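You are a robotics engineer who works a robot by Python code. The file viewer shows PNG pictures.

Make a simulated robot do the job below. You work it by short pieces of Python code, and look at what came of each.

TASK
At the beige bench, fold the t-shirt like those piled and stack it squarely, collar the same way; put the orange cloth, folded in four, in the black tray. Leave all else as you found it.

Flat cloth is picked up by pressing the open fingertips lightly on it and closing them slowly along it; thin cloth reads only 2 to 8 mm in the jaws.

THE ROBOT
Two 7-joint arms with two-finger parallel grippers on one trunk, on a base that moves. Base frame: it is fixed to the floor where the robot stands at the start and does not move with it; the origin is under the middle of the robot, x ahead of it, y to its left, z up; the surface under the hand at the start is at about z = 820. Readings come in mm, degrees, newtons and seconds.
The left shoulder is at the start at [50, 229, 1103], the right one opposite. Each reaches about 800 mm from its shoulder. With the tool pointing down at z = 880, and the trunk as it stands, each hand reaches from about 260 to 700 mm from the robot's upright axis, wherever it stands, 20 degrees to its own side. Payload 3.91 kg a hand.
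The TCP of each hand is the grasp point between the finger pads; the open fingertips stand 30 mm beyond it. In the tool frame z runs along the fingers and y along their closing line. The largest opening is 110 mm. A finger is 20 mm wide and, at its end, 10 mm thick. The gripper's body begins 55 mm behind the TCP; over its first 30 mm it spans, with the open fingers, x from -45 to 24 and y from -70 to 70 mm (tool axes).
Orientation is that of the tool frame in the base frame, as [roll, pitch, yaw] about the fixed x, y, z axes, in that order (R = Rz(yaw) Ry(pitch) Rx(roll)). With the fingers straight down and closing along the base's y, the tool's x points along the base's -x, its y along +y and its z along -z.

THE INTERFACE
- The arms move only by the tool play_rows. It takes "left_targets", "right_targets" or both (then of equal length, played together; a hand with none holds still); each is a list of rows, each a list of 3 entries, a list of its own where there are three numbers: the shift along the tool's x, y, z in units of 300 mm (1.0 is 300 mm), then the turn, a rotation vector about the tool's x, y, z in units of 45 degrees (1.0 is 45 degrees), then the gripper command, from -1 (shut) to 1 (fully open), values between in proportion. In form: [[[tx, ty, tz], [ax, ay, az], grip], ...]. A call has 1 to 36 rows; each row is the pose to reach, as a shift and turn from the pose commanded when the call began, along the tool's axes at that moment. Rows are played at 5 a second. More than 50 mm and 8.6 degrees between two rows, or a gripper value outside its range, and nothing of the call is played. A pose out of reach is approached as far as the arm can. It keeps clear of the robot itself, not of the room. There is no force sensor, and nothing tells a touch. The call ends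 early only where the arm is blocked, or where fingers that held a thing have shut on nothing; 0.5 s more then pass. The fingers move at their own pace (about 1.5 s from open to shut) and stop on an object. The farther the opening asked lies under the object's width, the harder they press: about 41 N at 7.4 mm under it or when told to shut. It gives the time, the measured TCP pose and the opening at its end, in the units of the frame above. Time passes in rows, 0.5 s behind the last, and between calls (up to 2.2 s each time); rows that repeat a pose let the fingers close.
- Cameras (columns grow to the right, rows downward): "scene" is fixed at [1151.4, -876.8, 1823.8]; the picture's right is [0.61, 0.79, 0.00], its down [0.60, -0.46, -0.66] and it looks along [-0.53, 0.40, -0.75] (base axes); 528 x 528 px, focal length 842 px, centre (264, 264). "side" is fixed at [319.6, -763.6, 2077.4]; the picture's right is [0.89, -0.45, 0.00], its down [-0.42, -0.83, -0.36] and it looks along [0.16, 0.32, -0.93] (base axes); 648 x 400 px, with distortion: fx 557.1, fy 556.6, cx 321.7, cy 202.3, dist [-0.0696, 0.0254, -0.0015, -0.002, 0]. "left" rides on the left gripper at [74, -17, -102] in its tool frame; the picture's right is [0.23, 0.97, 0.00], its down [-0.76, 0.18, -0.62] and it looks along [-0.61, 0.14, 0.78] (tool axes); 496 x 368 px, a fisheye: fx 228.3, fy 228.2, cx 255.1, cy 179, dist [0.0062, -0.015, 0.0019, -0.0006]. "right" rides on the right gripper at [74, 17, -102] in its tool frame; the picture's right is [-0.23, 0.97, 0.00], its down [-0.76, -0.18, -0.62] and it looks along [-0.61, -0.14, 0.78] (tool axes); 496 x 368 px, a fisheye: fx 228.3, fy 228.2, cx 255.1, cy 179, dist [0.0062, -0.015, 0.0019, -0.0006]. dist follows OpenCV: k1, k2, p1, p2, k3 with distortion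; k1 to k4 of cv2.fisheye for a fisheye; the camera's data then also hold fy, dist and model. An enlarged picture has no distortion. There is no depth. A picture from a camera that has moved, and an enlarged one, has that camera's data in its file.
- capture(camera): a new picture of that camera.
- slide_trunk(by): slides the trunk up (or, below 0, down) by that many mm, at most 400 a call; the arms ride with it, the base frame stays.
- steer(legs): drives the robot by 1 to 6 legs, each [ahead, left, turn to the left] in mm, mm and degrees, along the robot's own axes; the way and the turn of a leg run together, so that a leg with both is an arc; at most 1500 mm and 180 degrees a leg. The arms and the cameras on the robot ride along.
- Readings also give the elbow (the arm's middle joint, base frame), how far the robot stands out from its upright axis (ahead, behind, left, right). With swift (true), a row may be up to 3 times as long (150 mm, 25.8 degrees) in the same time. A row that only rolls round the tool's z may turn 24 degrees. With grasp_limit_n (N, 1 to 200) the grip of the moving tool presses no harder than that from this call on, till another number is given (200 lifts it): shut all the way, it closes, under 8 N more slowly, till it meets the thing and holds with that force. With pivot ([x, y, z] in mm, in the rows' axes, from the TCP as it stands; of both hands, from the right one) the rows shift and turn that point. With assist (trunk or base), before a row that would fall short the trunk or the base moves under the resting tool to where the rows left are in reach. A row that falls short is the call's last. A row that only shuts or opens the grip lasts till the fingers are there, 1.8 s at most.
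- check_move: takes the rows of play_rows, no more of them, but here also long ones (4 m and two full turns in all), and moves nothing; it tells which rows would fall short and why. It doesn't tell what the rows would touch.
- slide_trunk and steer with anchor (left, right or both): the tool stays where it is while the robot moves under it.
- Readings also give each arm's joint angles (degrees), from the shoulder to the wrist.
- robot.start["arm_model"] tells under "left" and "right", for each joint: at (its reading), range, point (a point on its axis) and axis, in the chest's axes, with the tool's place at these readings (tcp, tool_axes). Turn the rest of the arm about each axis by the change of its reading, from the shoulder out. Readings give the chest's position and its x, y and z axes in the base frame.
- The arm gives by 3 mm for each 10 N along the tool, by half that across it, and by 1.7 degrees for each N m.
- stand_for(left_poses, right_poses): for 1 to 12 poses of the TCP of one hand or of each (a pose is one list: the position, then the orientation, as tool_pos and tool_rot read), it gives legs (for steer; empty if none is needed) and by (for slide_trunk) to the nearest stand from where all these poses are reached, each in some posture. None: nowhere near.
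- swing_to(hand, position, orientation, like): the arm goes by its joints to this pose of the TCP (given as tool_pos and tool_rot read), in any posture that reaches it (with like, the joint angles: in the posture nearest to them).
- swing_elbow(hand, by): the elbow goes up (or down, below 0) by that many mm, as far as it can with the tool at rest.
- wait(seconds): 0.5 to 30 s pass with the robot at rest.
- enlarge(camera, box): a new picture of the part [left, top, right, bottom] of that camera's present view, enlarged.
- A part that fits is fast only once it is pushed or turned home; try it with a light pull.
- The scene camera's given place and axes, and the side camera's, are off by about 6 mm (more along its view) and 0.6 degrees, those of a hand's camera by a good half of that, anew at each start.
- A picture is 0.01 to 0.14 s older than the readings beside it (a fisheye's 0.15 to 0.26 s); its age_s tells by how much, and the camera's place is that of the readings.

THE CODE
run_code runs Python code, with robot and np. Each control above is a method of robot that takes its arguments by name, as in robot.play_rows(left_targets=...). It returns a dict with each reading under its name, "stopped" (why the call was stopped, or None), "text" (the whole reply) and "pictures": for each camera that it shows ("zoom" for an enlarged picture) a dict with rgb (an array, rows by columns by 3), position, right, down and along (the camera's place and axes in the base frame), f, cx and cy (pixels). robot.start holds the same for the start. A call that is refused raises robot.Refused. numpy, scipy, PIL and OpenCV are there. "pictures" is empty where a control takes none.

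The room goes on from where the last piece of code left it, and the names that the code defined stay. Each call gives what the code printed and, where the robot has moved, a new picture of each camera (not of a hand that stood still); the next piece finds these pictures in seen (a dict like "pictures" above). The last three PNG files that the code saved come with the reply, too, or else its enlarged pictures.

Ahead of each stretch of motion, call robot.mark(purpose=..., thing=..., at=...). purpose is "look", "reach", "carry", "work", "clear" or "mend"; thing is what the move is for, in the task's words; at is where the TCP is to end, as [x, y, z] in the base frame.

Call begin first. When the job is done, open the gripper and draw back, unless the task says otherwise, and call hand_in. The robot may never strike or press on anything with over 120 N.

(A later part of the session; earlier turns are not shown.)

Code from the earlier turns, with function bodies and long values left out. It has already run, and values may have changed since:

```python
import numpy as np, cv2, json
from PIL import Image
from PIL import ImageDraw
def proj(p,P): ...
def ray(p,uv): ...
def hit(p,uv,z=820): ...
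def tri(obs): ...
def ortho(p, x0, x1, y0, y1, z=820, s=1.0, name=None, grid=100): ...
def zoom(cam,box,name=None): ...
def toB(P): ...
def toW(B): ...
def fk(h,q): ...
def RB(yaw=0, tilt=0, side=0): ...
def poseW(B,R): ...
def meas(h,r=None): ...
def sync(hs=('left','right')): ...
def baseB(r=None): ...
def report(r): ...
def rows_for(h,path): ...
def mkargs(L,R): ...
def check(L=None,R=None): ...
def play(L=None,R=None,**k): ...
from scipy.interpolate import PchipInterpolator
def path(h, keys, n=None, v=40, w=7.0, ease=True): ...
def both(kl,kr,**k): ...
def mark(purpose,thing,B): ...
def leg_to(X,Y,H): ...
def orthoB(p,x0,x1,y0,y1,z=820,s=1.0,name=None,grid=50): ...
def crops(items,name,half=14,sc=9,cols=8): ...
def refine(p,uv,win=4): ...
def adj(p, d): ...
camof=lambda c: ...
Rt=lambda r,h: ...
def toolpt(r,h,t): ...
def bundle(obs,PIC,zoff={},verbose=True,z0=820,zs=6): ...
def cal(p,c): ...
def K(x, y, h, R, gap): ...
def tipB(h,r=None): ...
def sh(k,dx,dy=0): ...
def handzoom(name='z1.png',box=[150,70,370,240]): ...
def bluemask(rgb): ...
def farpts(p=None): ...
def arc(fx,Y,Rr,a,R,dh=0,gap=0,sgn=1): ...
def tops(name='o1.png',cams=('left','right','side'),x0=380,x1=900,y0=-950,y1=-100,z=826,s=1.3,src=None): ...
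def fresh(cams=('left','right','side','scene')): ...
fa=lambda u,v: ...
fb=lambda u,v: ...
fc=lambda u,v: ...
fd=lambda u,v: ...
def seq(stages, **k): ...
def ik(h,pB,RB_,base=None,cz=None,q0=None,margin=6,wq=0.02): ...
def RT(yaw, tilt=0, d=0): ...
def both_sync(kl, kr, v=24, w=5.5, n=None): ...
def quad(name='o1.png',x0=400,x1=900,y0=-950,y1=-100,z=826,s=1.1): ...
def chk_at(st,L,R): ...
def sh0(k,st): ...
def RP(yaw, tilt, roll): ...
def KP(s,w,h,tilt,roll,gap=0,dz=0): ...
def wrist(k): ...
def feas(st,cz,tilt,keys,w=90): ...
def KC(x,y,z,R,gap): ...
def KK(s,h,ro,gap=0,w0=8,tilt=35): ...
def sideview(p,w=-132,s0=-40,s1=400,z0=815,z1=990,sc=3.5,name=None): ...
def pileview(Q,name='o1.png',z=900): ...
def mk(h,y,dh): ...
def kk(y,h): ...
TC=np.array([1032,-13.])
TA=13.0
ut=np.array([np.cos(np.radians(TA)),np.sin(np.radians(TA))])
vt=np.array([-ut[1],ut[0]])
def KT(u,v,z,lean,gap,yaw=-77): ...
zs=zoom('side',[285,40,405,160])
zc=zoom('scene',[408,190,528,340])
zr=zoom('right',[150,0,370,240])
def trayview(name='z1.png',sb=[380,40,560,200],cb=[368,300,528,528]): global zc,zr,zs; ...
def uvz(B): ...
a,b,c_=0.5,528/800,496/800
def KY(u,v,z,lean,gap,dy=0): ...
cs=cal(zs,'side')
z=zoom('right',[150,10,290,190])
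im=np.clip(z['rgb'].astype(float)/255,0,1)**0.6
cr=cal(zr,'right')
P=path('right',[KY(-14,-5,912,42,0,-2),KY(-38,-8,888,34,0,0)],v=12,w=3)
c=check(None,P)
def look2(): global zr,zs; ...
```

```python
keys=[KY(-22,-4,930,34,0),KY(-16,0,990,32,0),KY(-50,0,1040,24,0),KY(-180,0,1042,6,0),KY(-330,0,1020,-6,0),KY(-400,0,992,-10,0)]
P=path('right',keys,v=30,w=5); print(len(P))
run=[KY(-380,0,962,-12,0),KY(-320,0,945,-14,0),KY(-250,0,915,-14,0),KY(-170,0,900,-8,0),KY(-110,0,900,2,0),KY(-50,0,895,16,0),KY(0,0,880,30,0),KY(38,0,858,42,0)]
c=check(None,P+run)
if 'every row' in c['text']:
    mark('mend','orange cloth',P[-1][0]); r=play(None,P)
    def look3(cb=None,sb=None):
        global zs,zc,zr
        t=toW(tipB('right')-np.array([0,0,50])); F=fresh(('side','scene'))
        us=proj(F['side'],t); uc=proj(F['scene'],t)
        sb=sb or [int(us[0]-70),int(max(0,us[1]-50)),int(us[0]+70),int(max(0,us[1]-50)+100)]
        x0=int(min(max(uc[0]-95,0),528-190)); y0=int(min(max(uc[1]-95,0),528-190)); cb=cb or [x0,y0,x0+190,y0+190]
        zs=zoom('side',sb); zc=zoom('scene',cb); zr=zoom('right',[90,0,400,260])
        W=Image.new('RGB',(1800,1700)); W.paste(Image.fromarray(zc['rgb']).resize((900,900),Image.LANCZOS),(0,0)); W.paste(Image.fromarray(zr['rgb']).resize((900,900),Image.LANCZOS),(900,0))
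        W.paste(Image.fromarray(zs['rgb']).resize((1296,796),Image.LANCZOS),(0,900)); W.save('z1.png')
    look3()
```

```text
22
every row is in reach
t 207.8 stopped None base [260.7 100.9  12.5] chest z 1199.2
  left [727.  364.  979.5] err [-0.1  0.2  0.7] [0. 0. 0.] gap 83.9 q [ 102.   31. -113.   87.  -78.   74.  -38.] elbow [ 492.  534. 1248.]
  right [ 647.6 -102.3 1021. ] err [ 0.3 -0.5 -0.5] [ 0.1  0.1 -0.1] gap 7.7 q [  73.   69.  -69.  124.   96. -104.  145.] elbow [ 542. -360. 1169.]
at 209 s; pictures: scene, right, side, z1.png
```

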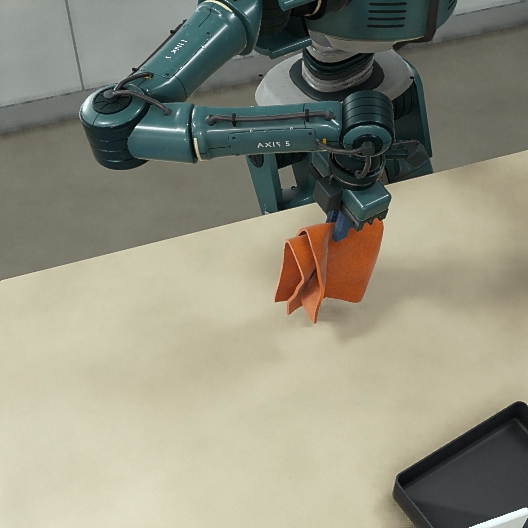

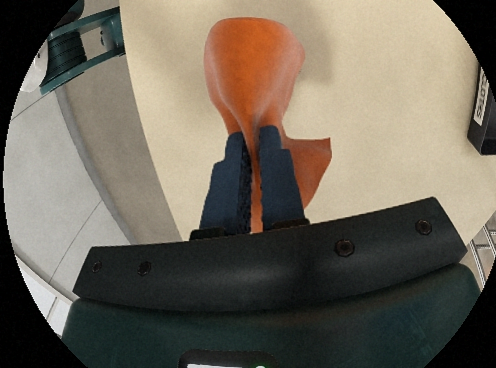

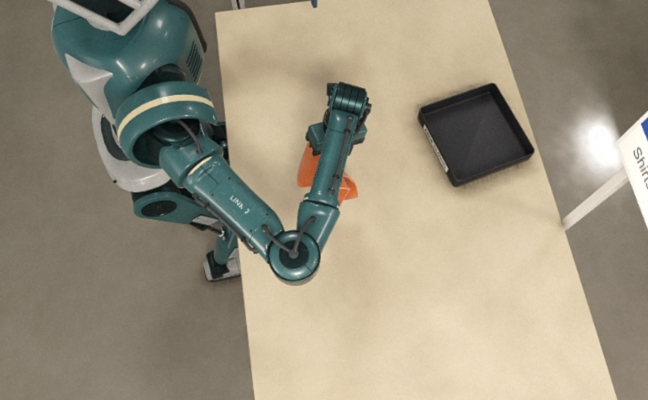

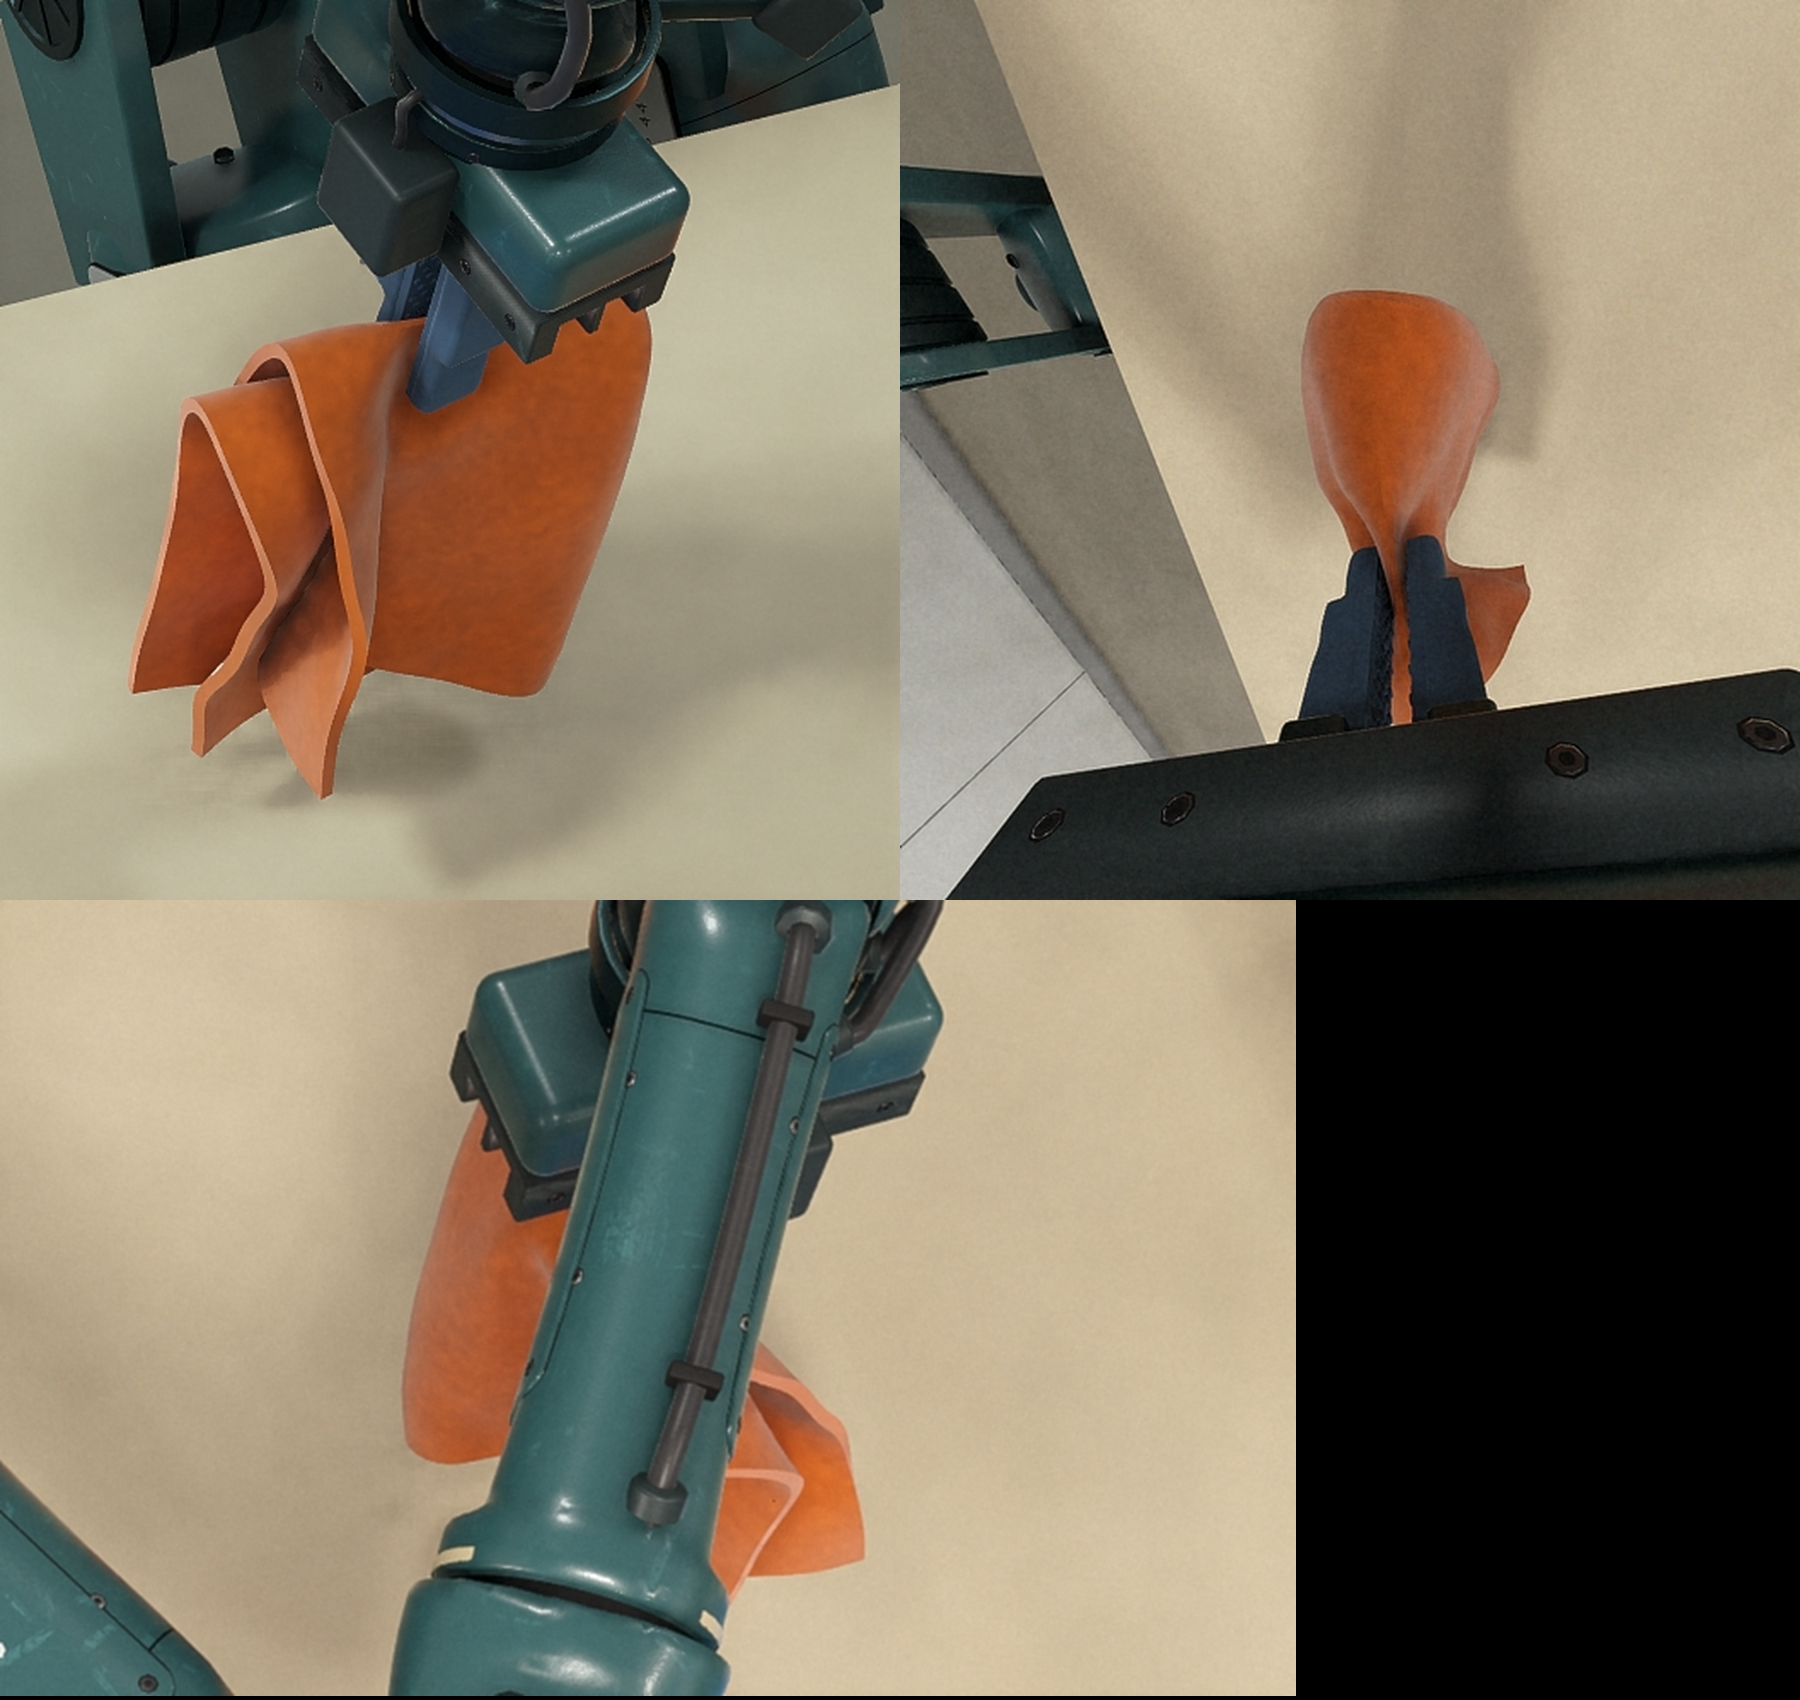

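```python
cs,cc,cr=cal(zs,'side'),cal(zc,'scene'),cal(zr,'right')
a,b,c_=0.5,528/900,496/900
X,e=tri([(cs,(863*a,658*a)),(cc,(326*b,797*b)),(cr,(623*c_,567*c_))]); print('far outer open corner',uvz(toB(X)),e)
for n,uv in[('far inner',(198,755)),('near inner',(133,692)),('far folded',(540,692)),('far mid',(372,668))]:
    print(n,[uvz(toB(hit(cc,(uv[0]*b,uv[1]*b),z))) for z in(845,855,865)])
print('near folded',[uvz(toB(hit(cs,(415*a,555*a),z))) for z in(845,855,865)])
print(uvz(tipB('right')))
```

```text
far outer open corner [-352.  -67.  886.] [np.float64(0.9), np.float64(4.8), np.float64(4.1)]
far inner [array([-407.,  -70.,  845.]), array([-401.,  -74.,  855.]), array([-394.,  -79.,  865.])]
near inner [array([-439.,  -73.,  845.]), array([-433.,  -78.,  855.]), array([-426.,  -82.,  865.])]
far folded [array([-371.,   36.,  845.]), array([-365.,   31.,  855.]), array([-359.,   25.,  865.])]
far mid [array([-407.,   -3.,  845.]), array([-401.,   -8.,  855.]), array([-394.,  -14.,  865.])]
near folded [array([-457.,   27.,  845.]), array([-458.,   22.,  855.]), array([-459.,   18.,  865.])]
[-400.   -1.  991.]
at 209 s; pictures: none, as the robot has not moved
```

```python
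P=path('right',[KY(-394,0,960,-14,0),KY(-360,0,942,-18,0),KY(-305,0,924,-22,0),KY(-250,0,902,-24,0),KY(-196,0,880,-24,0)],v=17,w=4); print(len(P))
c=check(None,P)
if 'every row' in c['text']:
    mark('mend','orange cloth',P[-1][0]); r=play(None,P); look3()
```

```text
19
every row is in reach
t 214.4 stopped None base [260.7 100.9  12.5] chest z 1198.9
  left [726.9 363.7 979.7] err [-0.2 -0.1  0.9] [0. 0. 0.] gap 83.9 q [ 102.   31. -113.   87.  -78.   74.  -38.] elbow [ 492.  534. 1248.]
  right [852.4 -54.9 907.2] err [-0.6 -0.6 -0.2] [-0.1  0.1  0.1] gap 7.4 q [  75.   24.  -80.   40.   84. -105.  105.] elbow [ 657. -158. 1126.]
at 214 s; pictures: scene, right, side, z1.png
```

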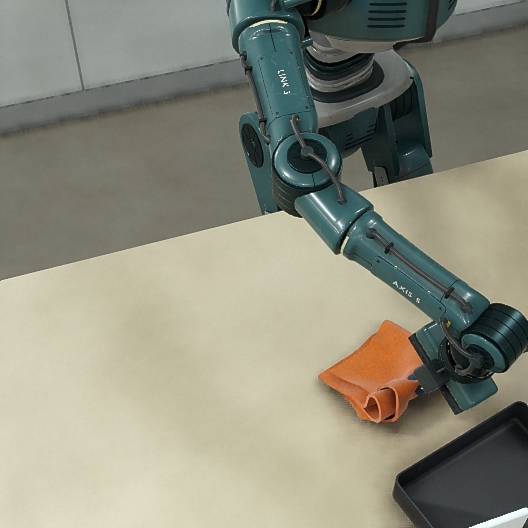

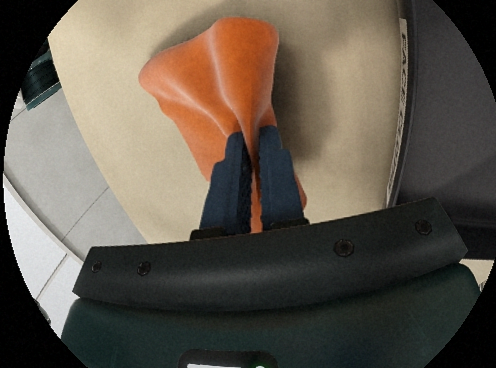

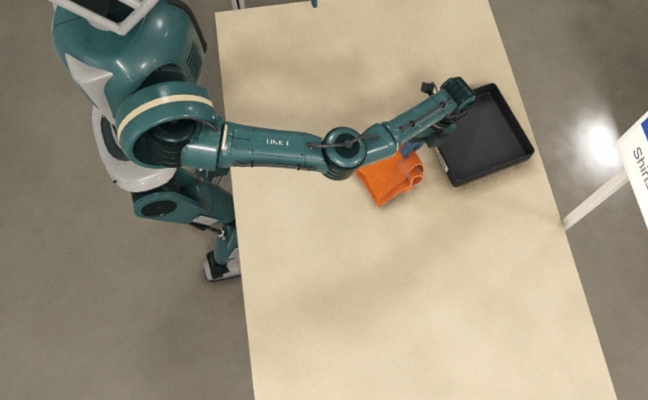

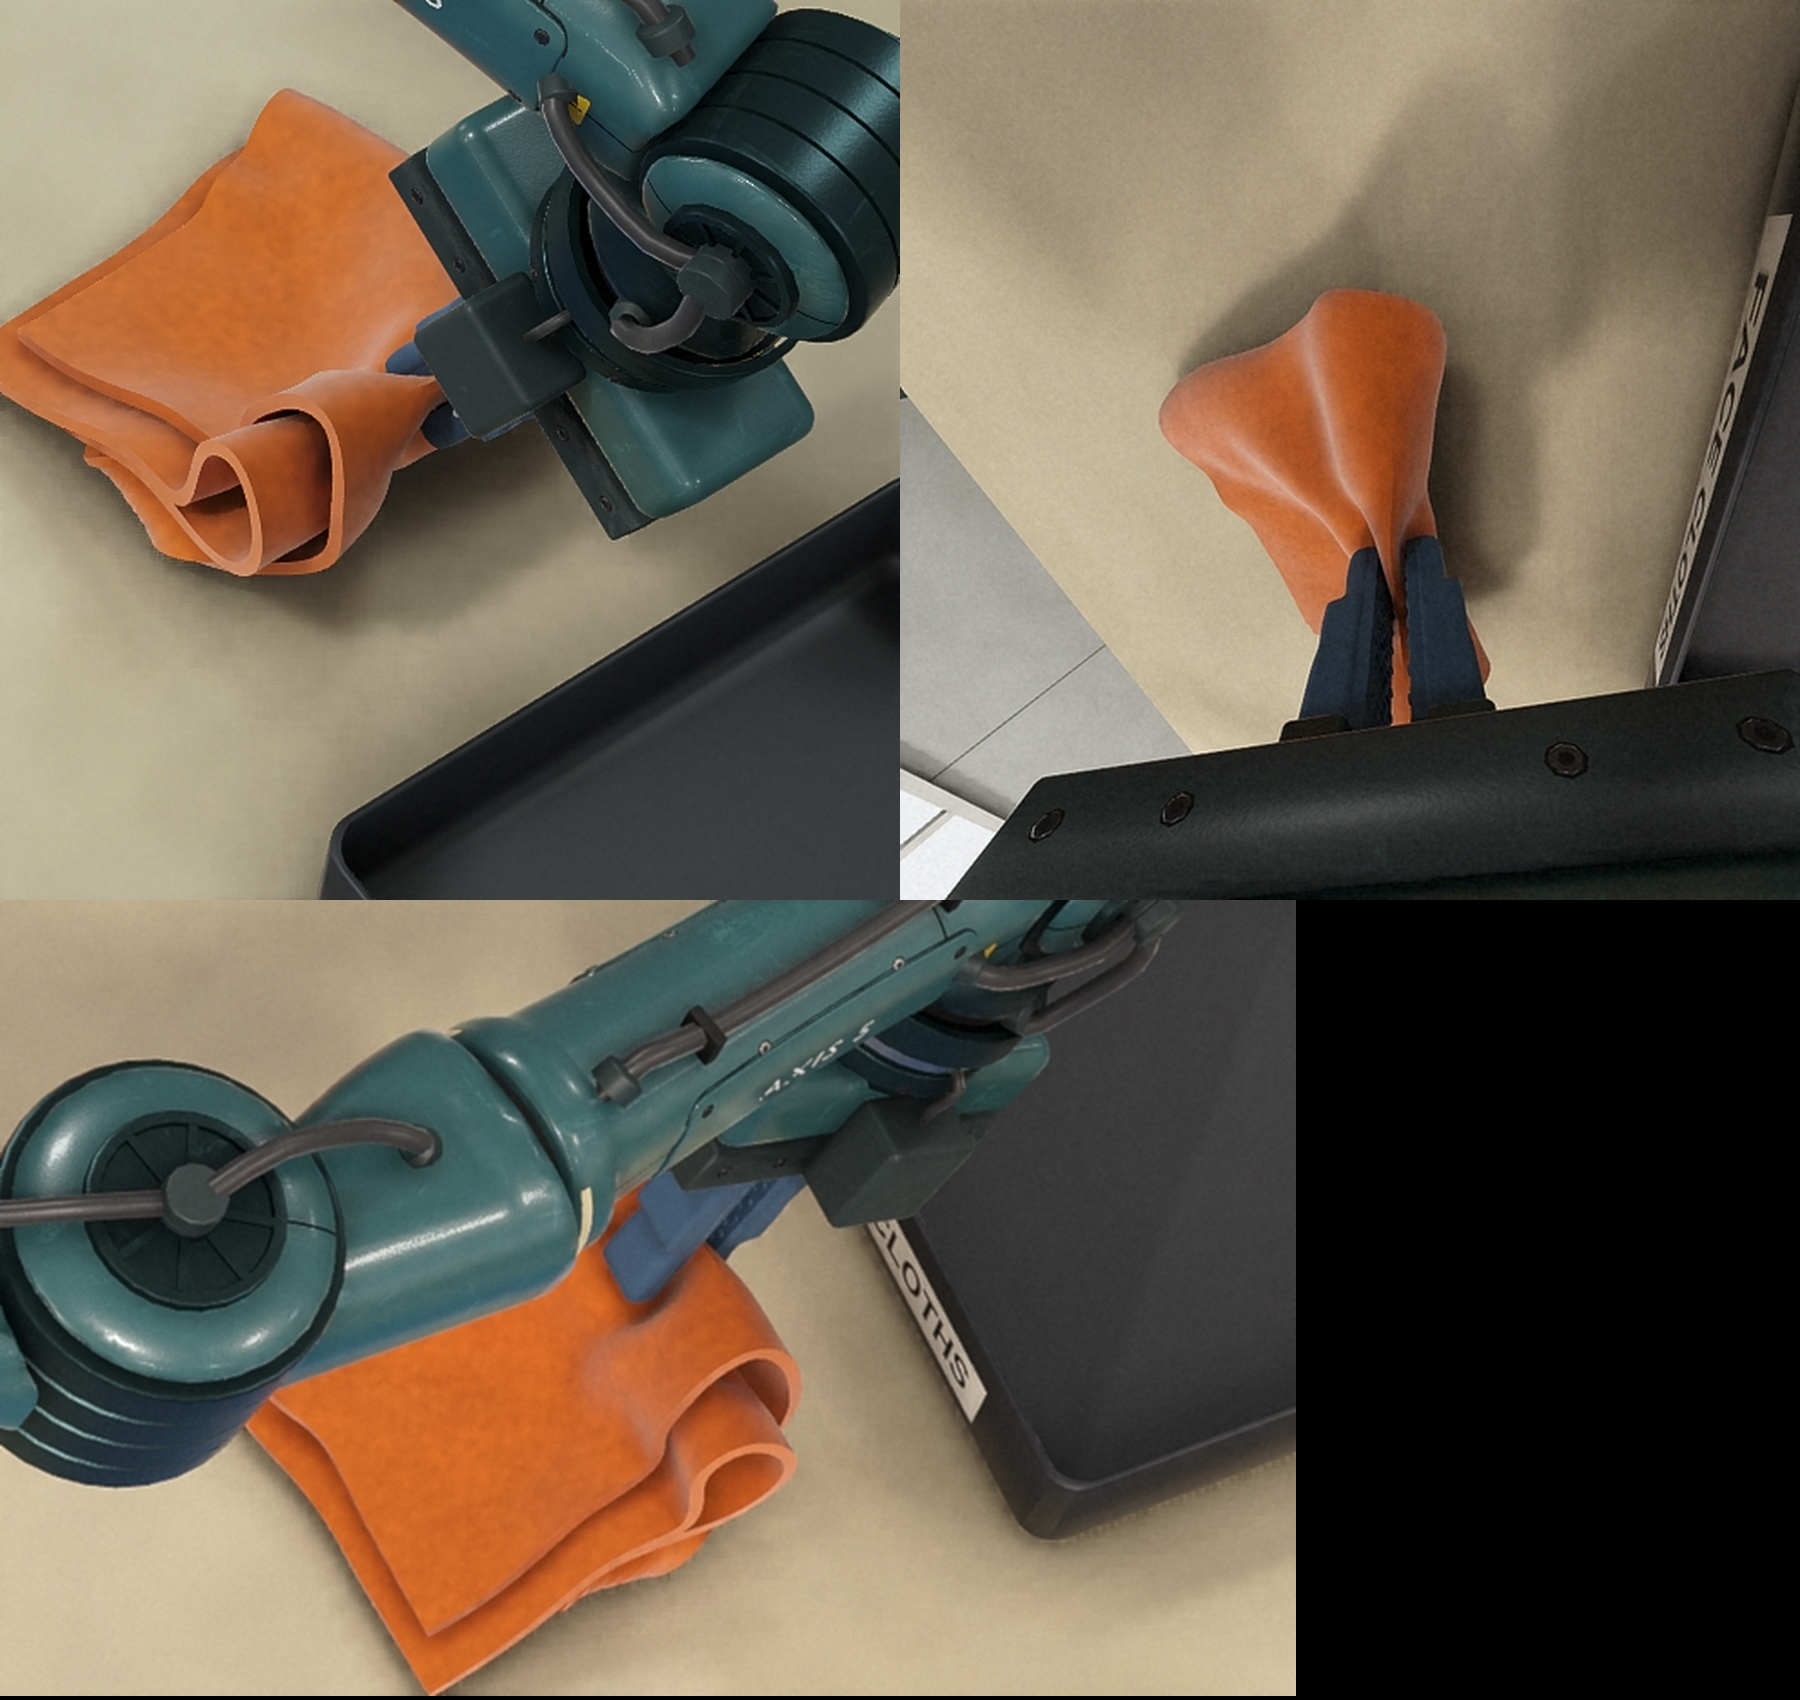

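```python
z1=zoom('scene',[312,312,432,432]); z2=zoom('side',[350,150,440,215])
Image.fromarray(z1['rgb']).resize((1320,1320),Image.LANCZOS).save('s1.png')
Image.fromarray(z2['rgb']).resize((1458,896),Image.LANCZOS).save('s2.png')
def orthoT(p,u0,u1,v0,v1,z,s=3.0,grid=25):
    us=u1-(np.arange(int((u1-u0)*s))+.5)/s; vs=v1-(np.arange(int((v1-v0)*s))+.5)/s
    U,V=np.meshgrid(us,vs,indexing='ij'); XY=TC+U[...,None]*ut+V[...,None]*vt
    uv=proj(p,toW(np.concatenate([XY,np.full_like(U,z)[...,None]],-1))).astype(np.float32)-0.5
    im=Image.fromarray(cv2.remap(p['rgb'],uv[...,0],uv[...,1],cv2.INTER_CUBIC)); d=ImageDraw.Draw(im,'RGBA')
    for x in range(int(np.ceil(u0/grid))*grid,int(u1),grid): d.line([(0,(u1-x)*s),(im.width,(u1-x)*s)],fill=(255,255,255,50)); d.text((2,(u1-x)*s),str(x),fill=(255,0,0))
    for y in range(int(np.ceil(v0/grid))*grid,int(v1),grid): d.line([((v1-y)*s,0),((v1-y)*s,im.height)],fill=(255,255,255,50)); d.text(((v1-y)*s,2),str(y),fill=(255,0,0))
    return im
def triT(u0,u1,z,name='o1.png',s=2.5,v0=-120,v1=120,S=None):
    S=S or dict(side=zs,scene=zc,right=zr)
    ims=[orthoT(cal(p,c),u0,u1,v0,v1,z,s) for c,p in S.items()]
    W=Image.new('RGB',(sum(i.width for i in ims),ims[0].height))
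    for k,i in enumerate(ims): W.paste(i,(k*i.width,0))
    W.save(name)
triT(-370,-130,830)
```

```text
at 214 s; pictures: s1.png, s2.png, o1.png
```

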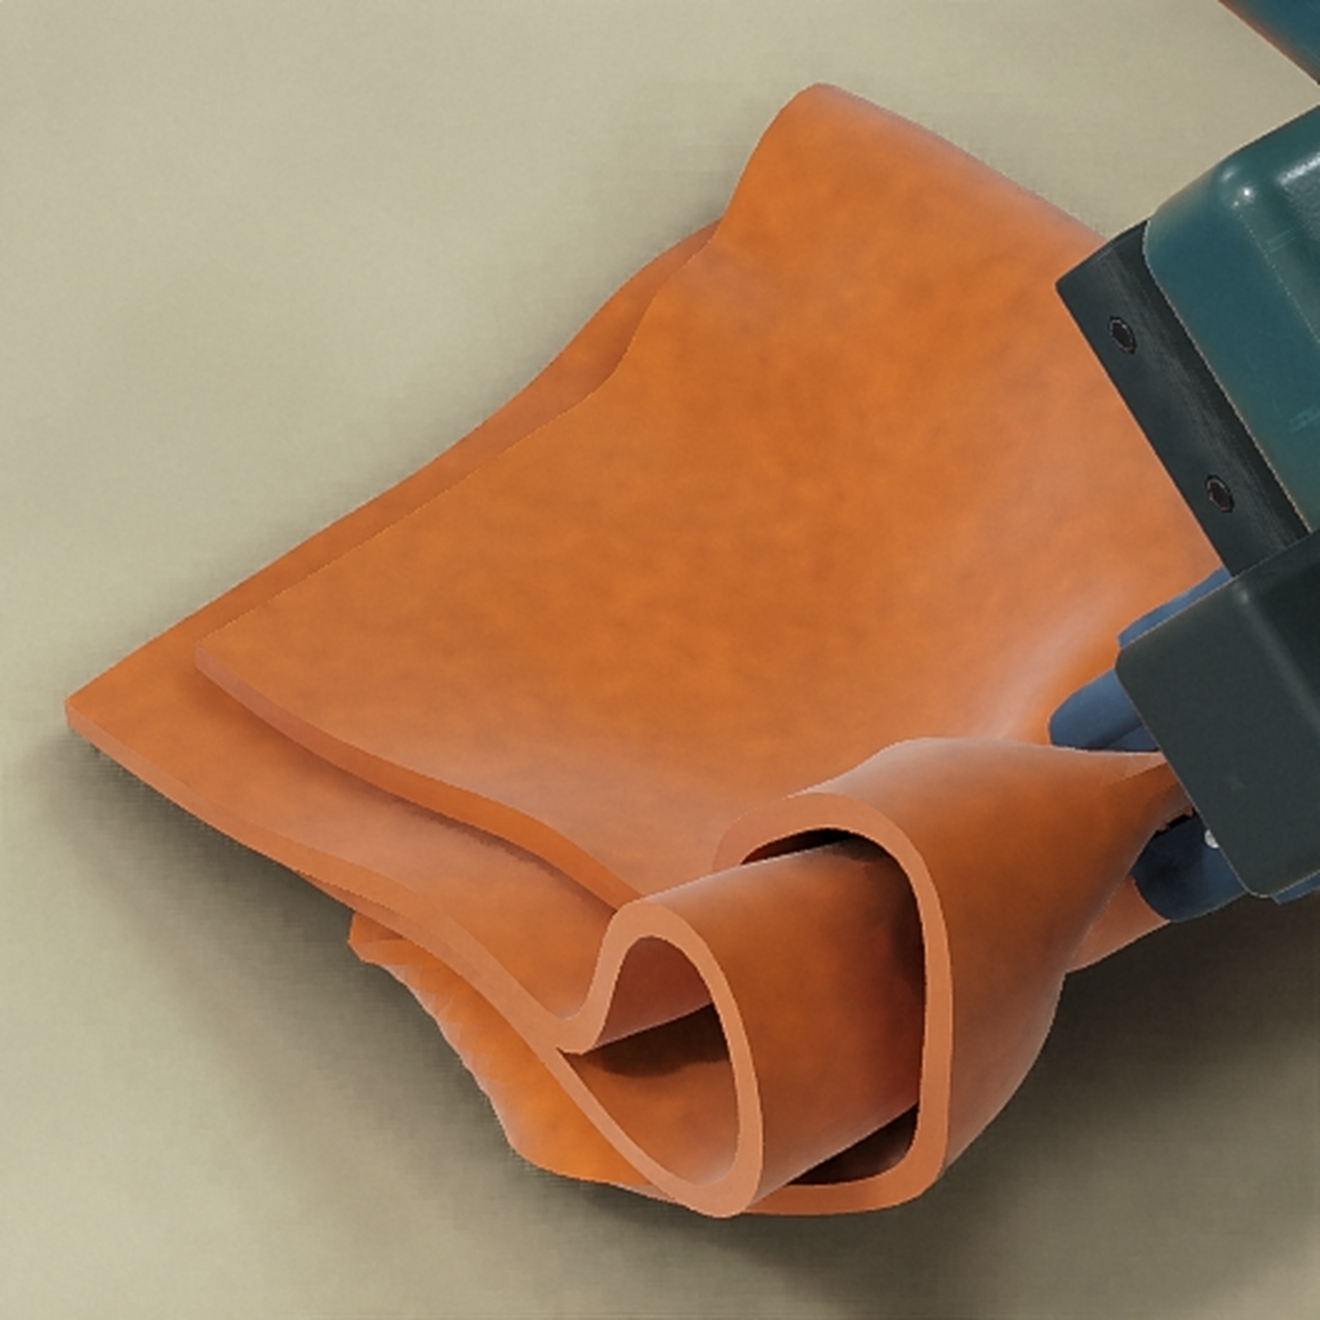

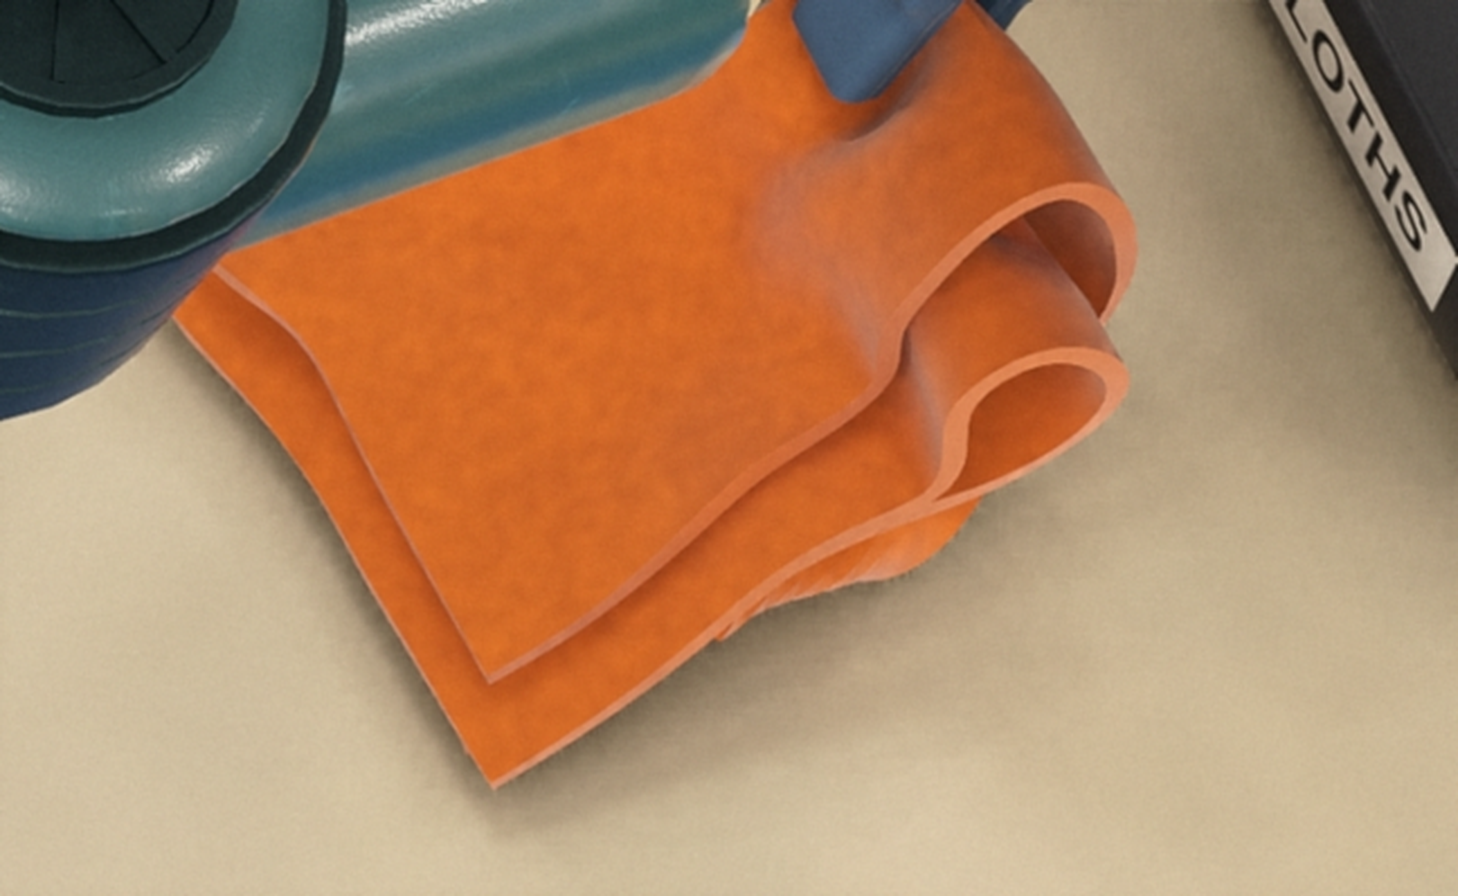

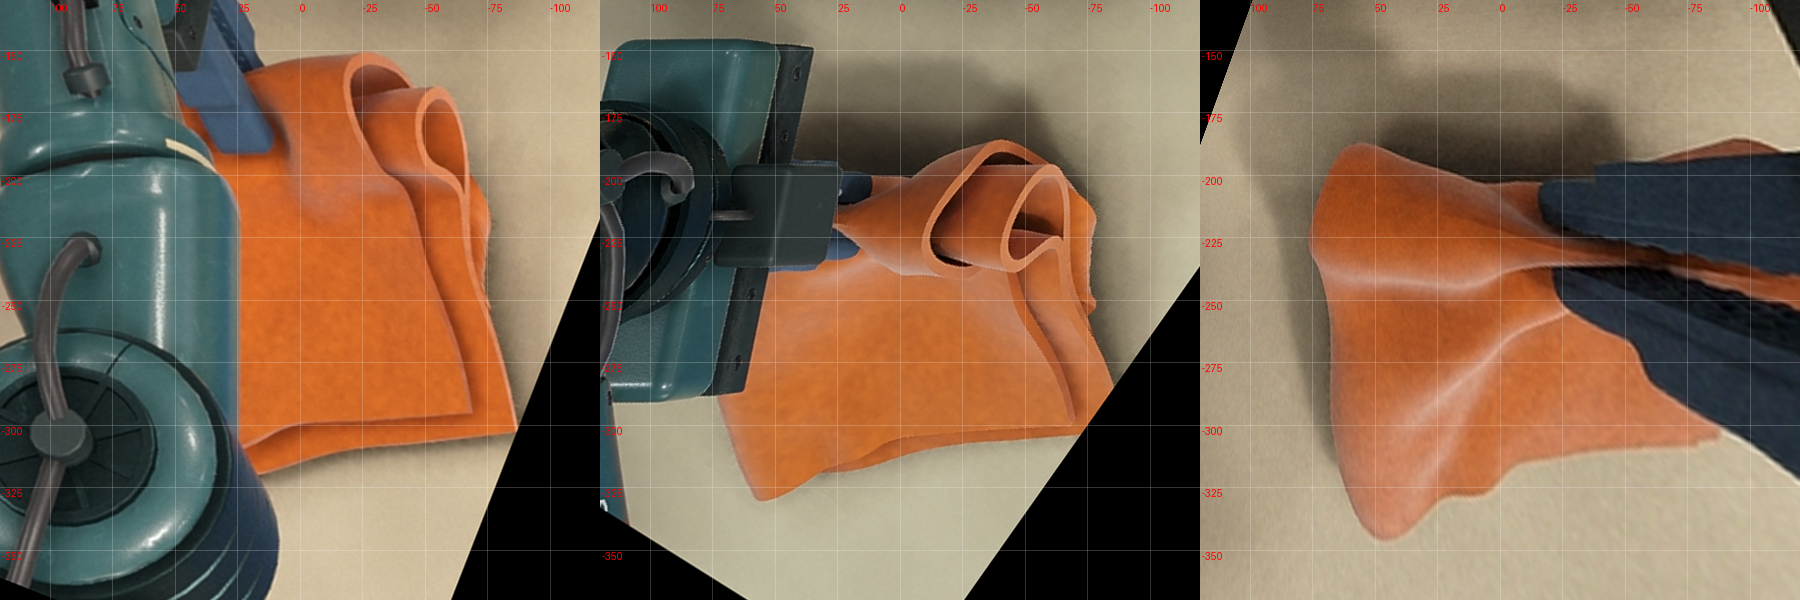

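```python
def KZ(u,v,z,lean,yaw,gap=0):
    p=TC+u*ut+v*vt; R=RT(yaw,lean,TA); return (np.array([p[0],p[1],z])-30*R[:,2],R,gap)
def ppath(keys,v=24,w=6,ease=True):
    V=np.array(keys,float)
    if V.shape[1]==5: V=np.c_[V,np.zeros(len(V))]
    d=np.maximum(np.maximum(np.linalg.norm(np.diff(V[:,:3],axis=0),axis=1)/v,np.linalg.norm(np.diff(V[:,3:5],axis=0),axis=1)/w),0.3)
    s=np.r_[0,np.cumsum(d)]; n=max(2,int(np.ceil(s[-1]*1.15))); t=np.linspace(0,1,n+1)
    if ease: t=0.6*t+0.4*(3*t**2-2*t**3)
    X=PchipInterpolator(s,V)(t*s[-1]); pz['last']=list(V[-1]); return [KZ(*x) for x in X[1:]]
pz={}
P=ppath([(-196,0,880,-24,-77),(-212,0,935,-16,-76),(-245,-3,992,-6,-62),(-330,-18,1000,-3,15),(-430,-35,985,-12,103)],v=26,w=7.2); print(len(P))
c=check(None,P)
if 'every row' in c['text']:
    mark('mend','orange cloth',P[-1][0]); r=play(None,P); look3()
```

```text
32
every row is in reach
t 221.2 stopped None base [260.7 100.9  12.5] chest z 1198.0
  left [726.9 363.8 979.6] err [-0.1  0.1  0.8] [0. 0. 0.] gap 83.9 q [ 102.   31. -113.   87.  -78.   74.  -38.] elbow [ 492.  535. 1247.]
  right [ 627.2 -142.9 1014.8] err [ 0.2 -0.5  0.5] [-0.  0. -0.] gap 4.5 q [  73.   78.  -71.  127.   98. -102.  -41.] elbow [ 503. -386. 1179.]
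at 223 s; pictures: scene, right, side, z1.png
```

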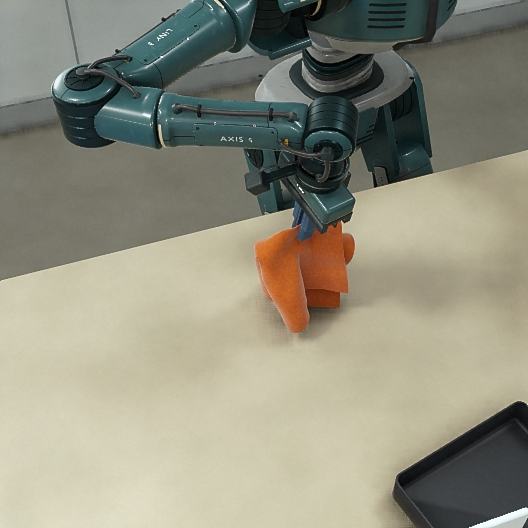

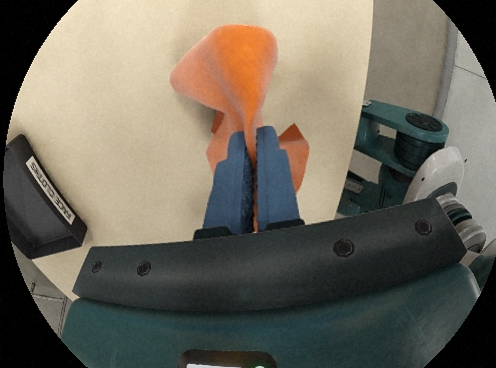

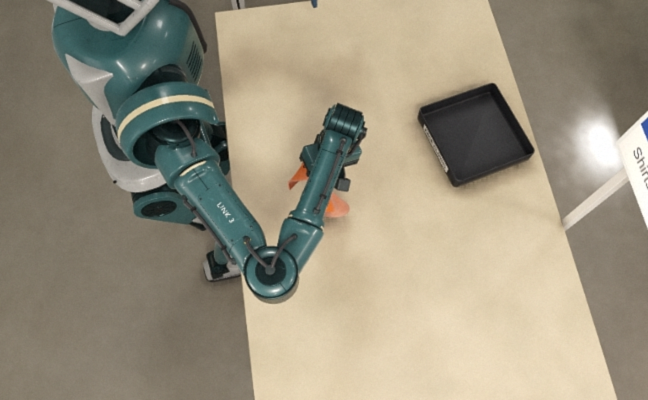

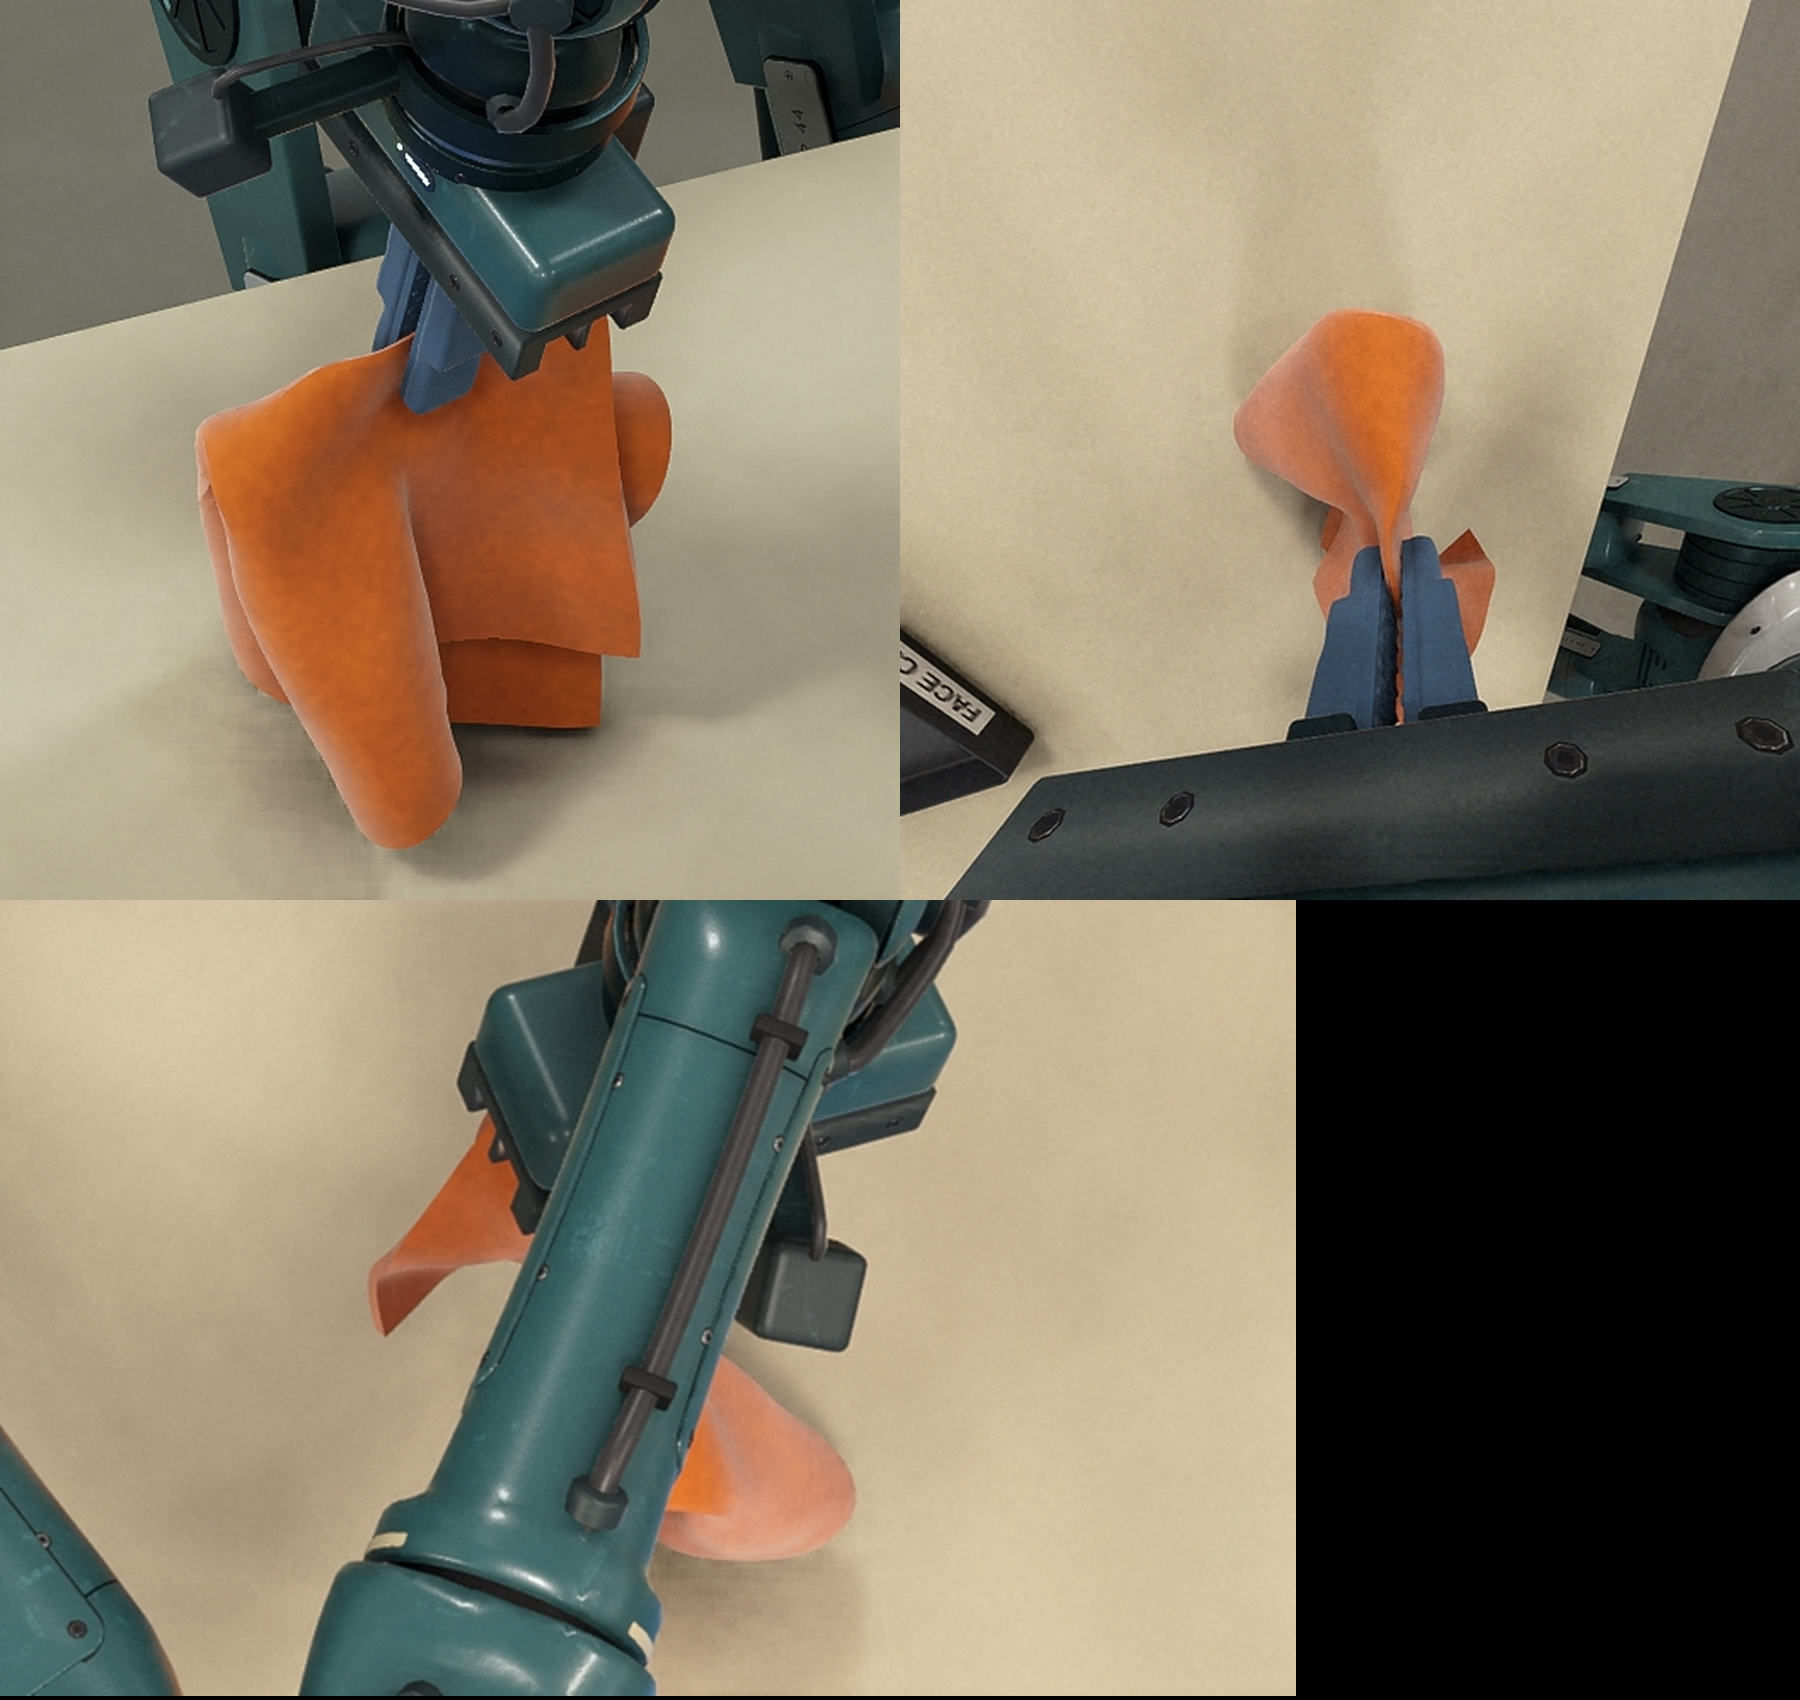

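```python
z1=zoom('scene',[245,212,370,340]); z2=zoom('right',[160,10,330,190]); z3=zoom('side',[280,150,370,225])
Image.fromarray(z1['rgb']).resize((1320,1320),Image.LANCZOS).save('s1.png')
Image.fromarray(z2['rgb']).resize((1240,1240),Image.LANCZOS).save('s2.png')
cs,cc,cr=cal(zs,'side'),cal(zc,'scene'),cal(zr,'right')
a,b,c_=0.5,528/900,496/900
X,e=tri([(cs,(385*a,435*a)),(cr,(570*c_,529*c_))]); print('L outer open corner',uvz(toB(X)),e)
X,e=tri([(cs,(853*a,600*a)),(cr,(335*c_,425*c_)),(cc,(420*b,840*b))]); print('R folded corner',uvz(toB(X)),e)
X,e=tri([(cr,(413*c_,580*c_)),(cc,(639*b,657*b))]); print('R outer open corner',uvz(toB(X)),e)
X,e=tri([(cr,(422*c_,545*c_)),(cc,(600*b,724*b))]); print('R inner open corner',uvz(toB(X)),e)
print(uvz(tipB('right')))
```

```text
L outer open corner [-488.   11.  880.] [np.float64(0.6), np.float64(0.6)]
R folded corner [-372.  -73.  844.] [np.float64(1.2), np.float64(3.2), np.float64(4.0)]
R outer open corner [-382.   20.  863.] [np.float64(0.1), np.float64(0.1)]
R inner open corner [-392.   16.  822.] [np.float64(0.4), np.float64(0.4)]
[-430.  -36.  985.]
at 223 s; pictures: s1.png, s2.png
```

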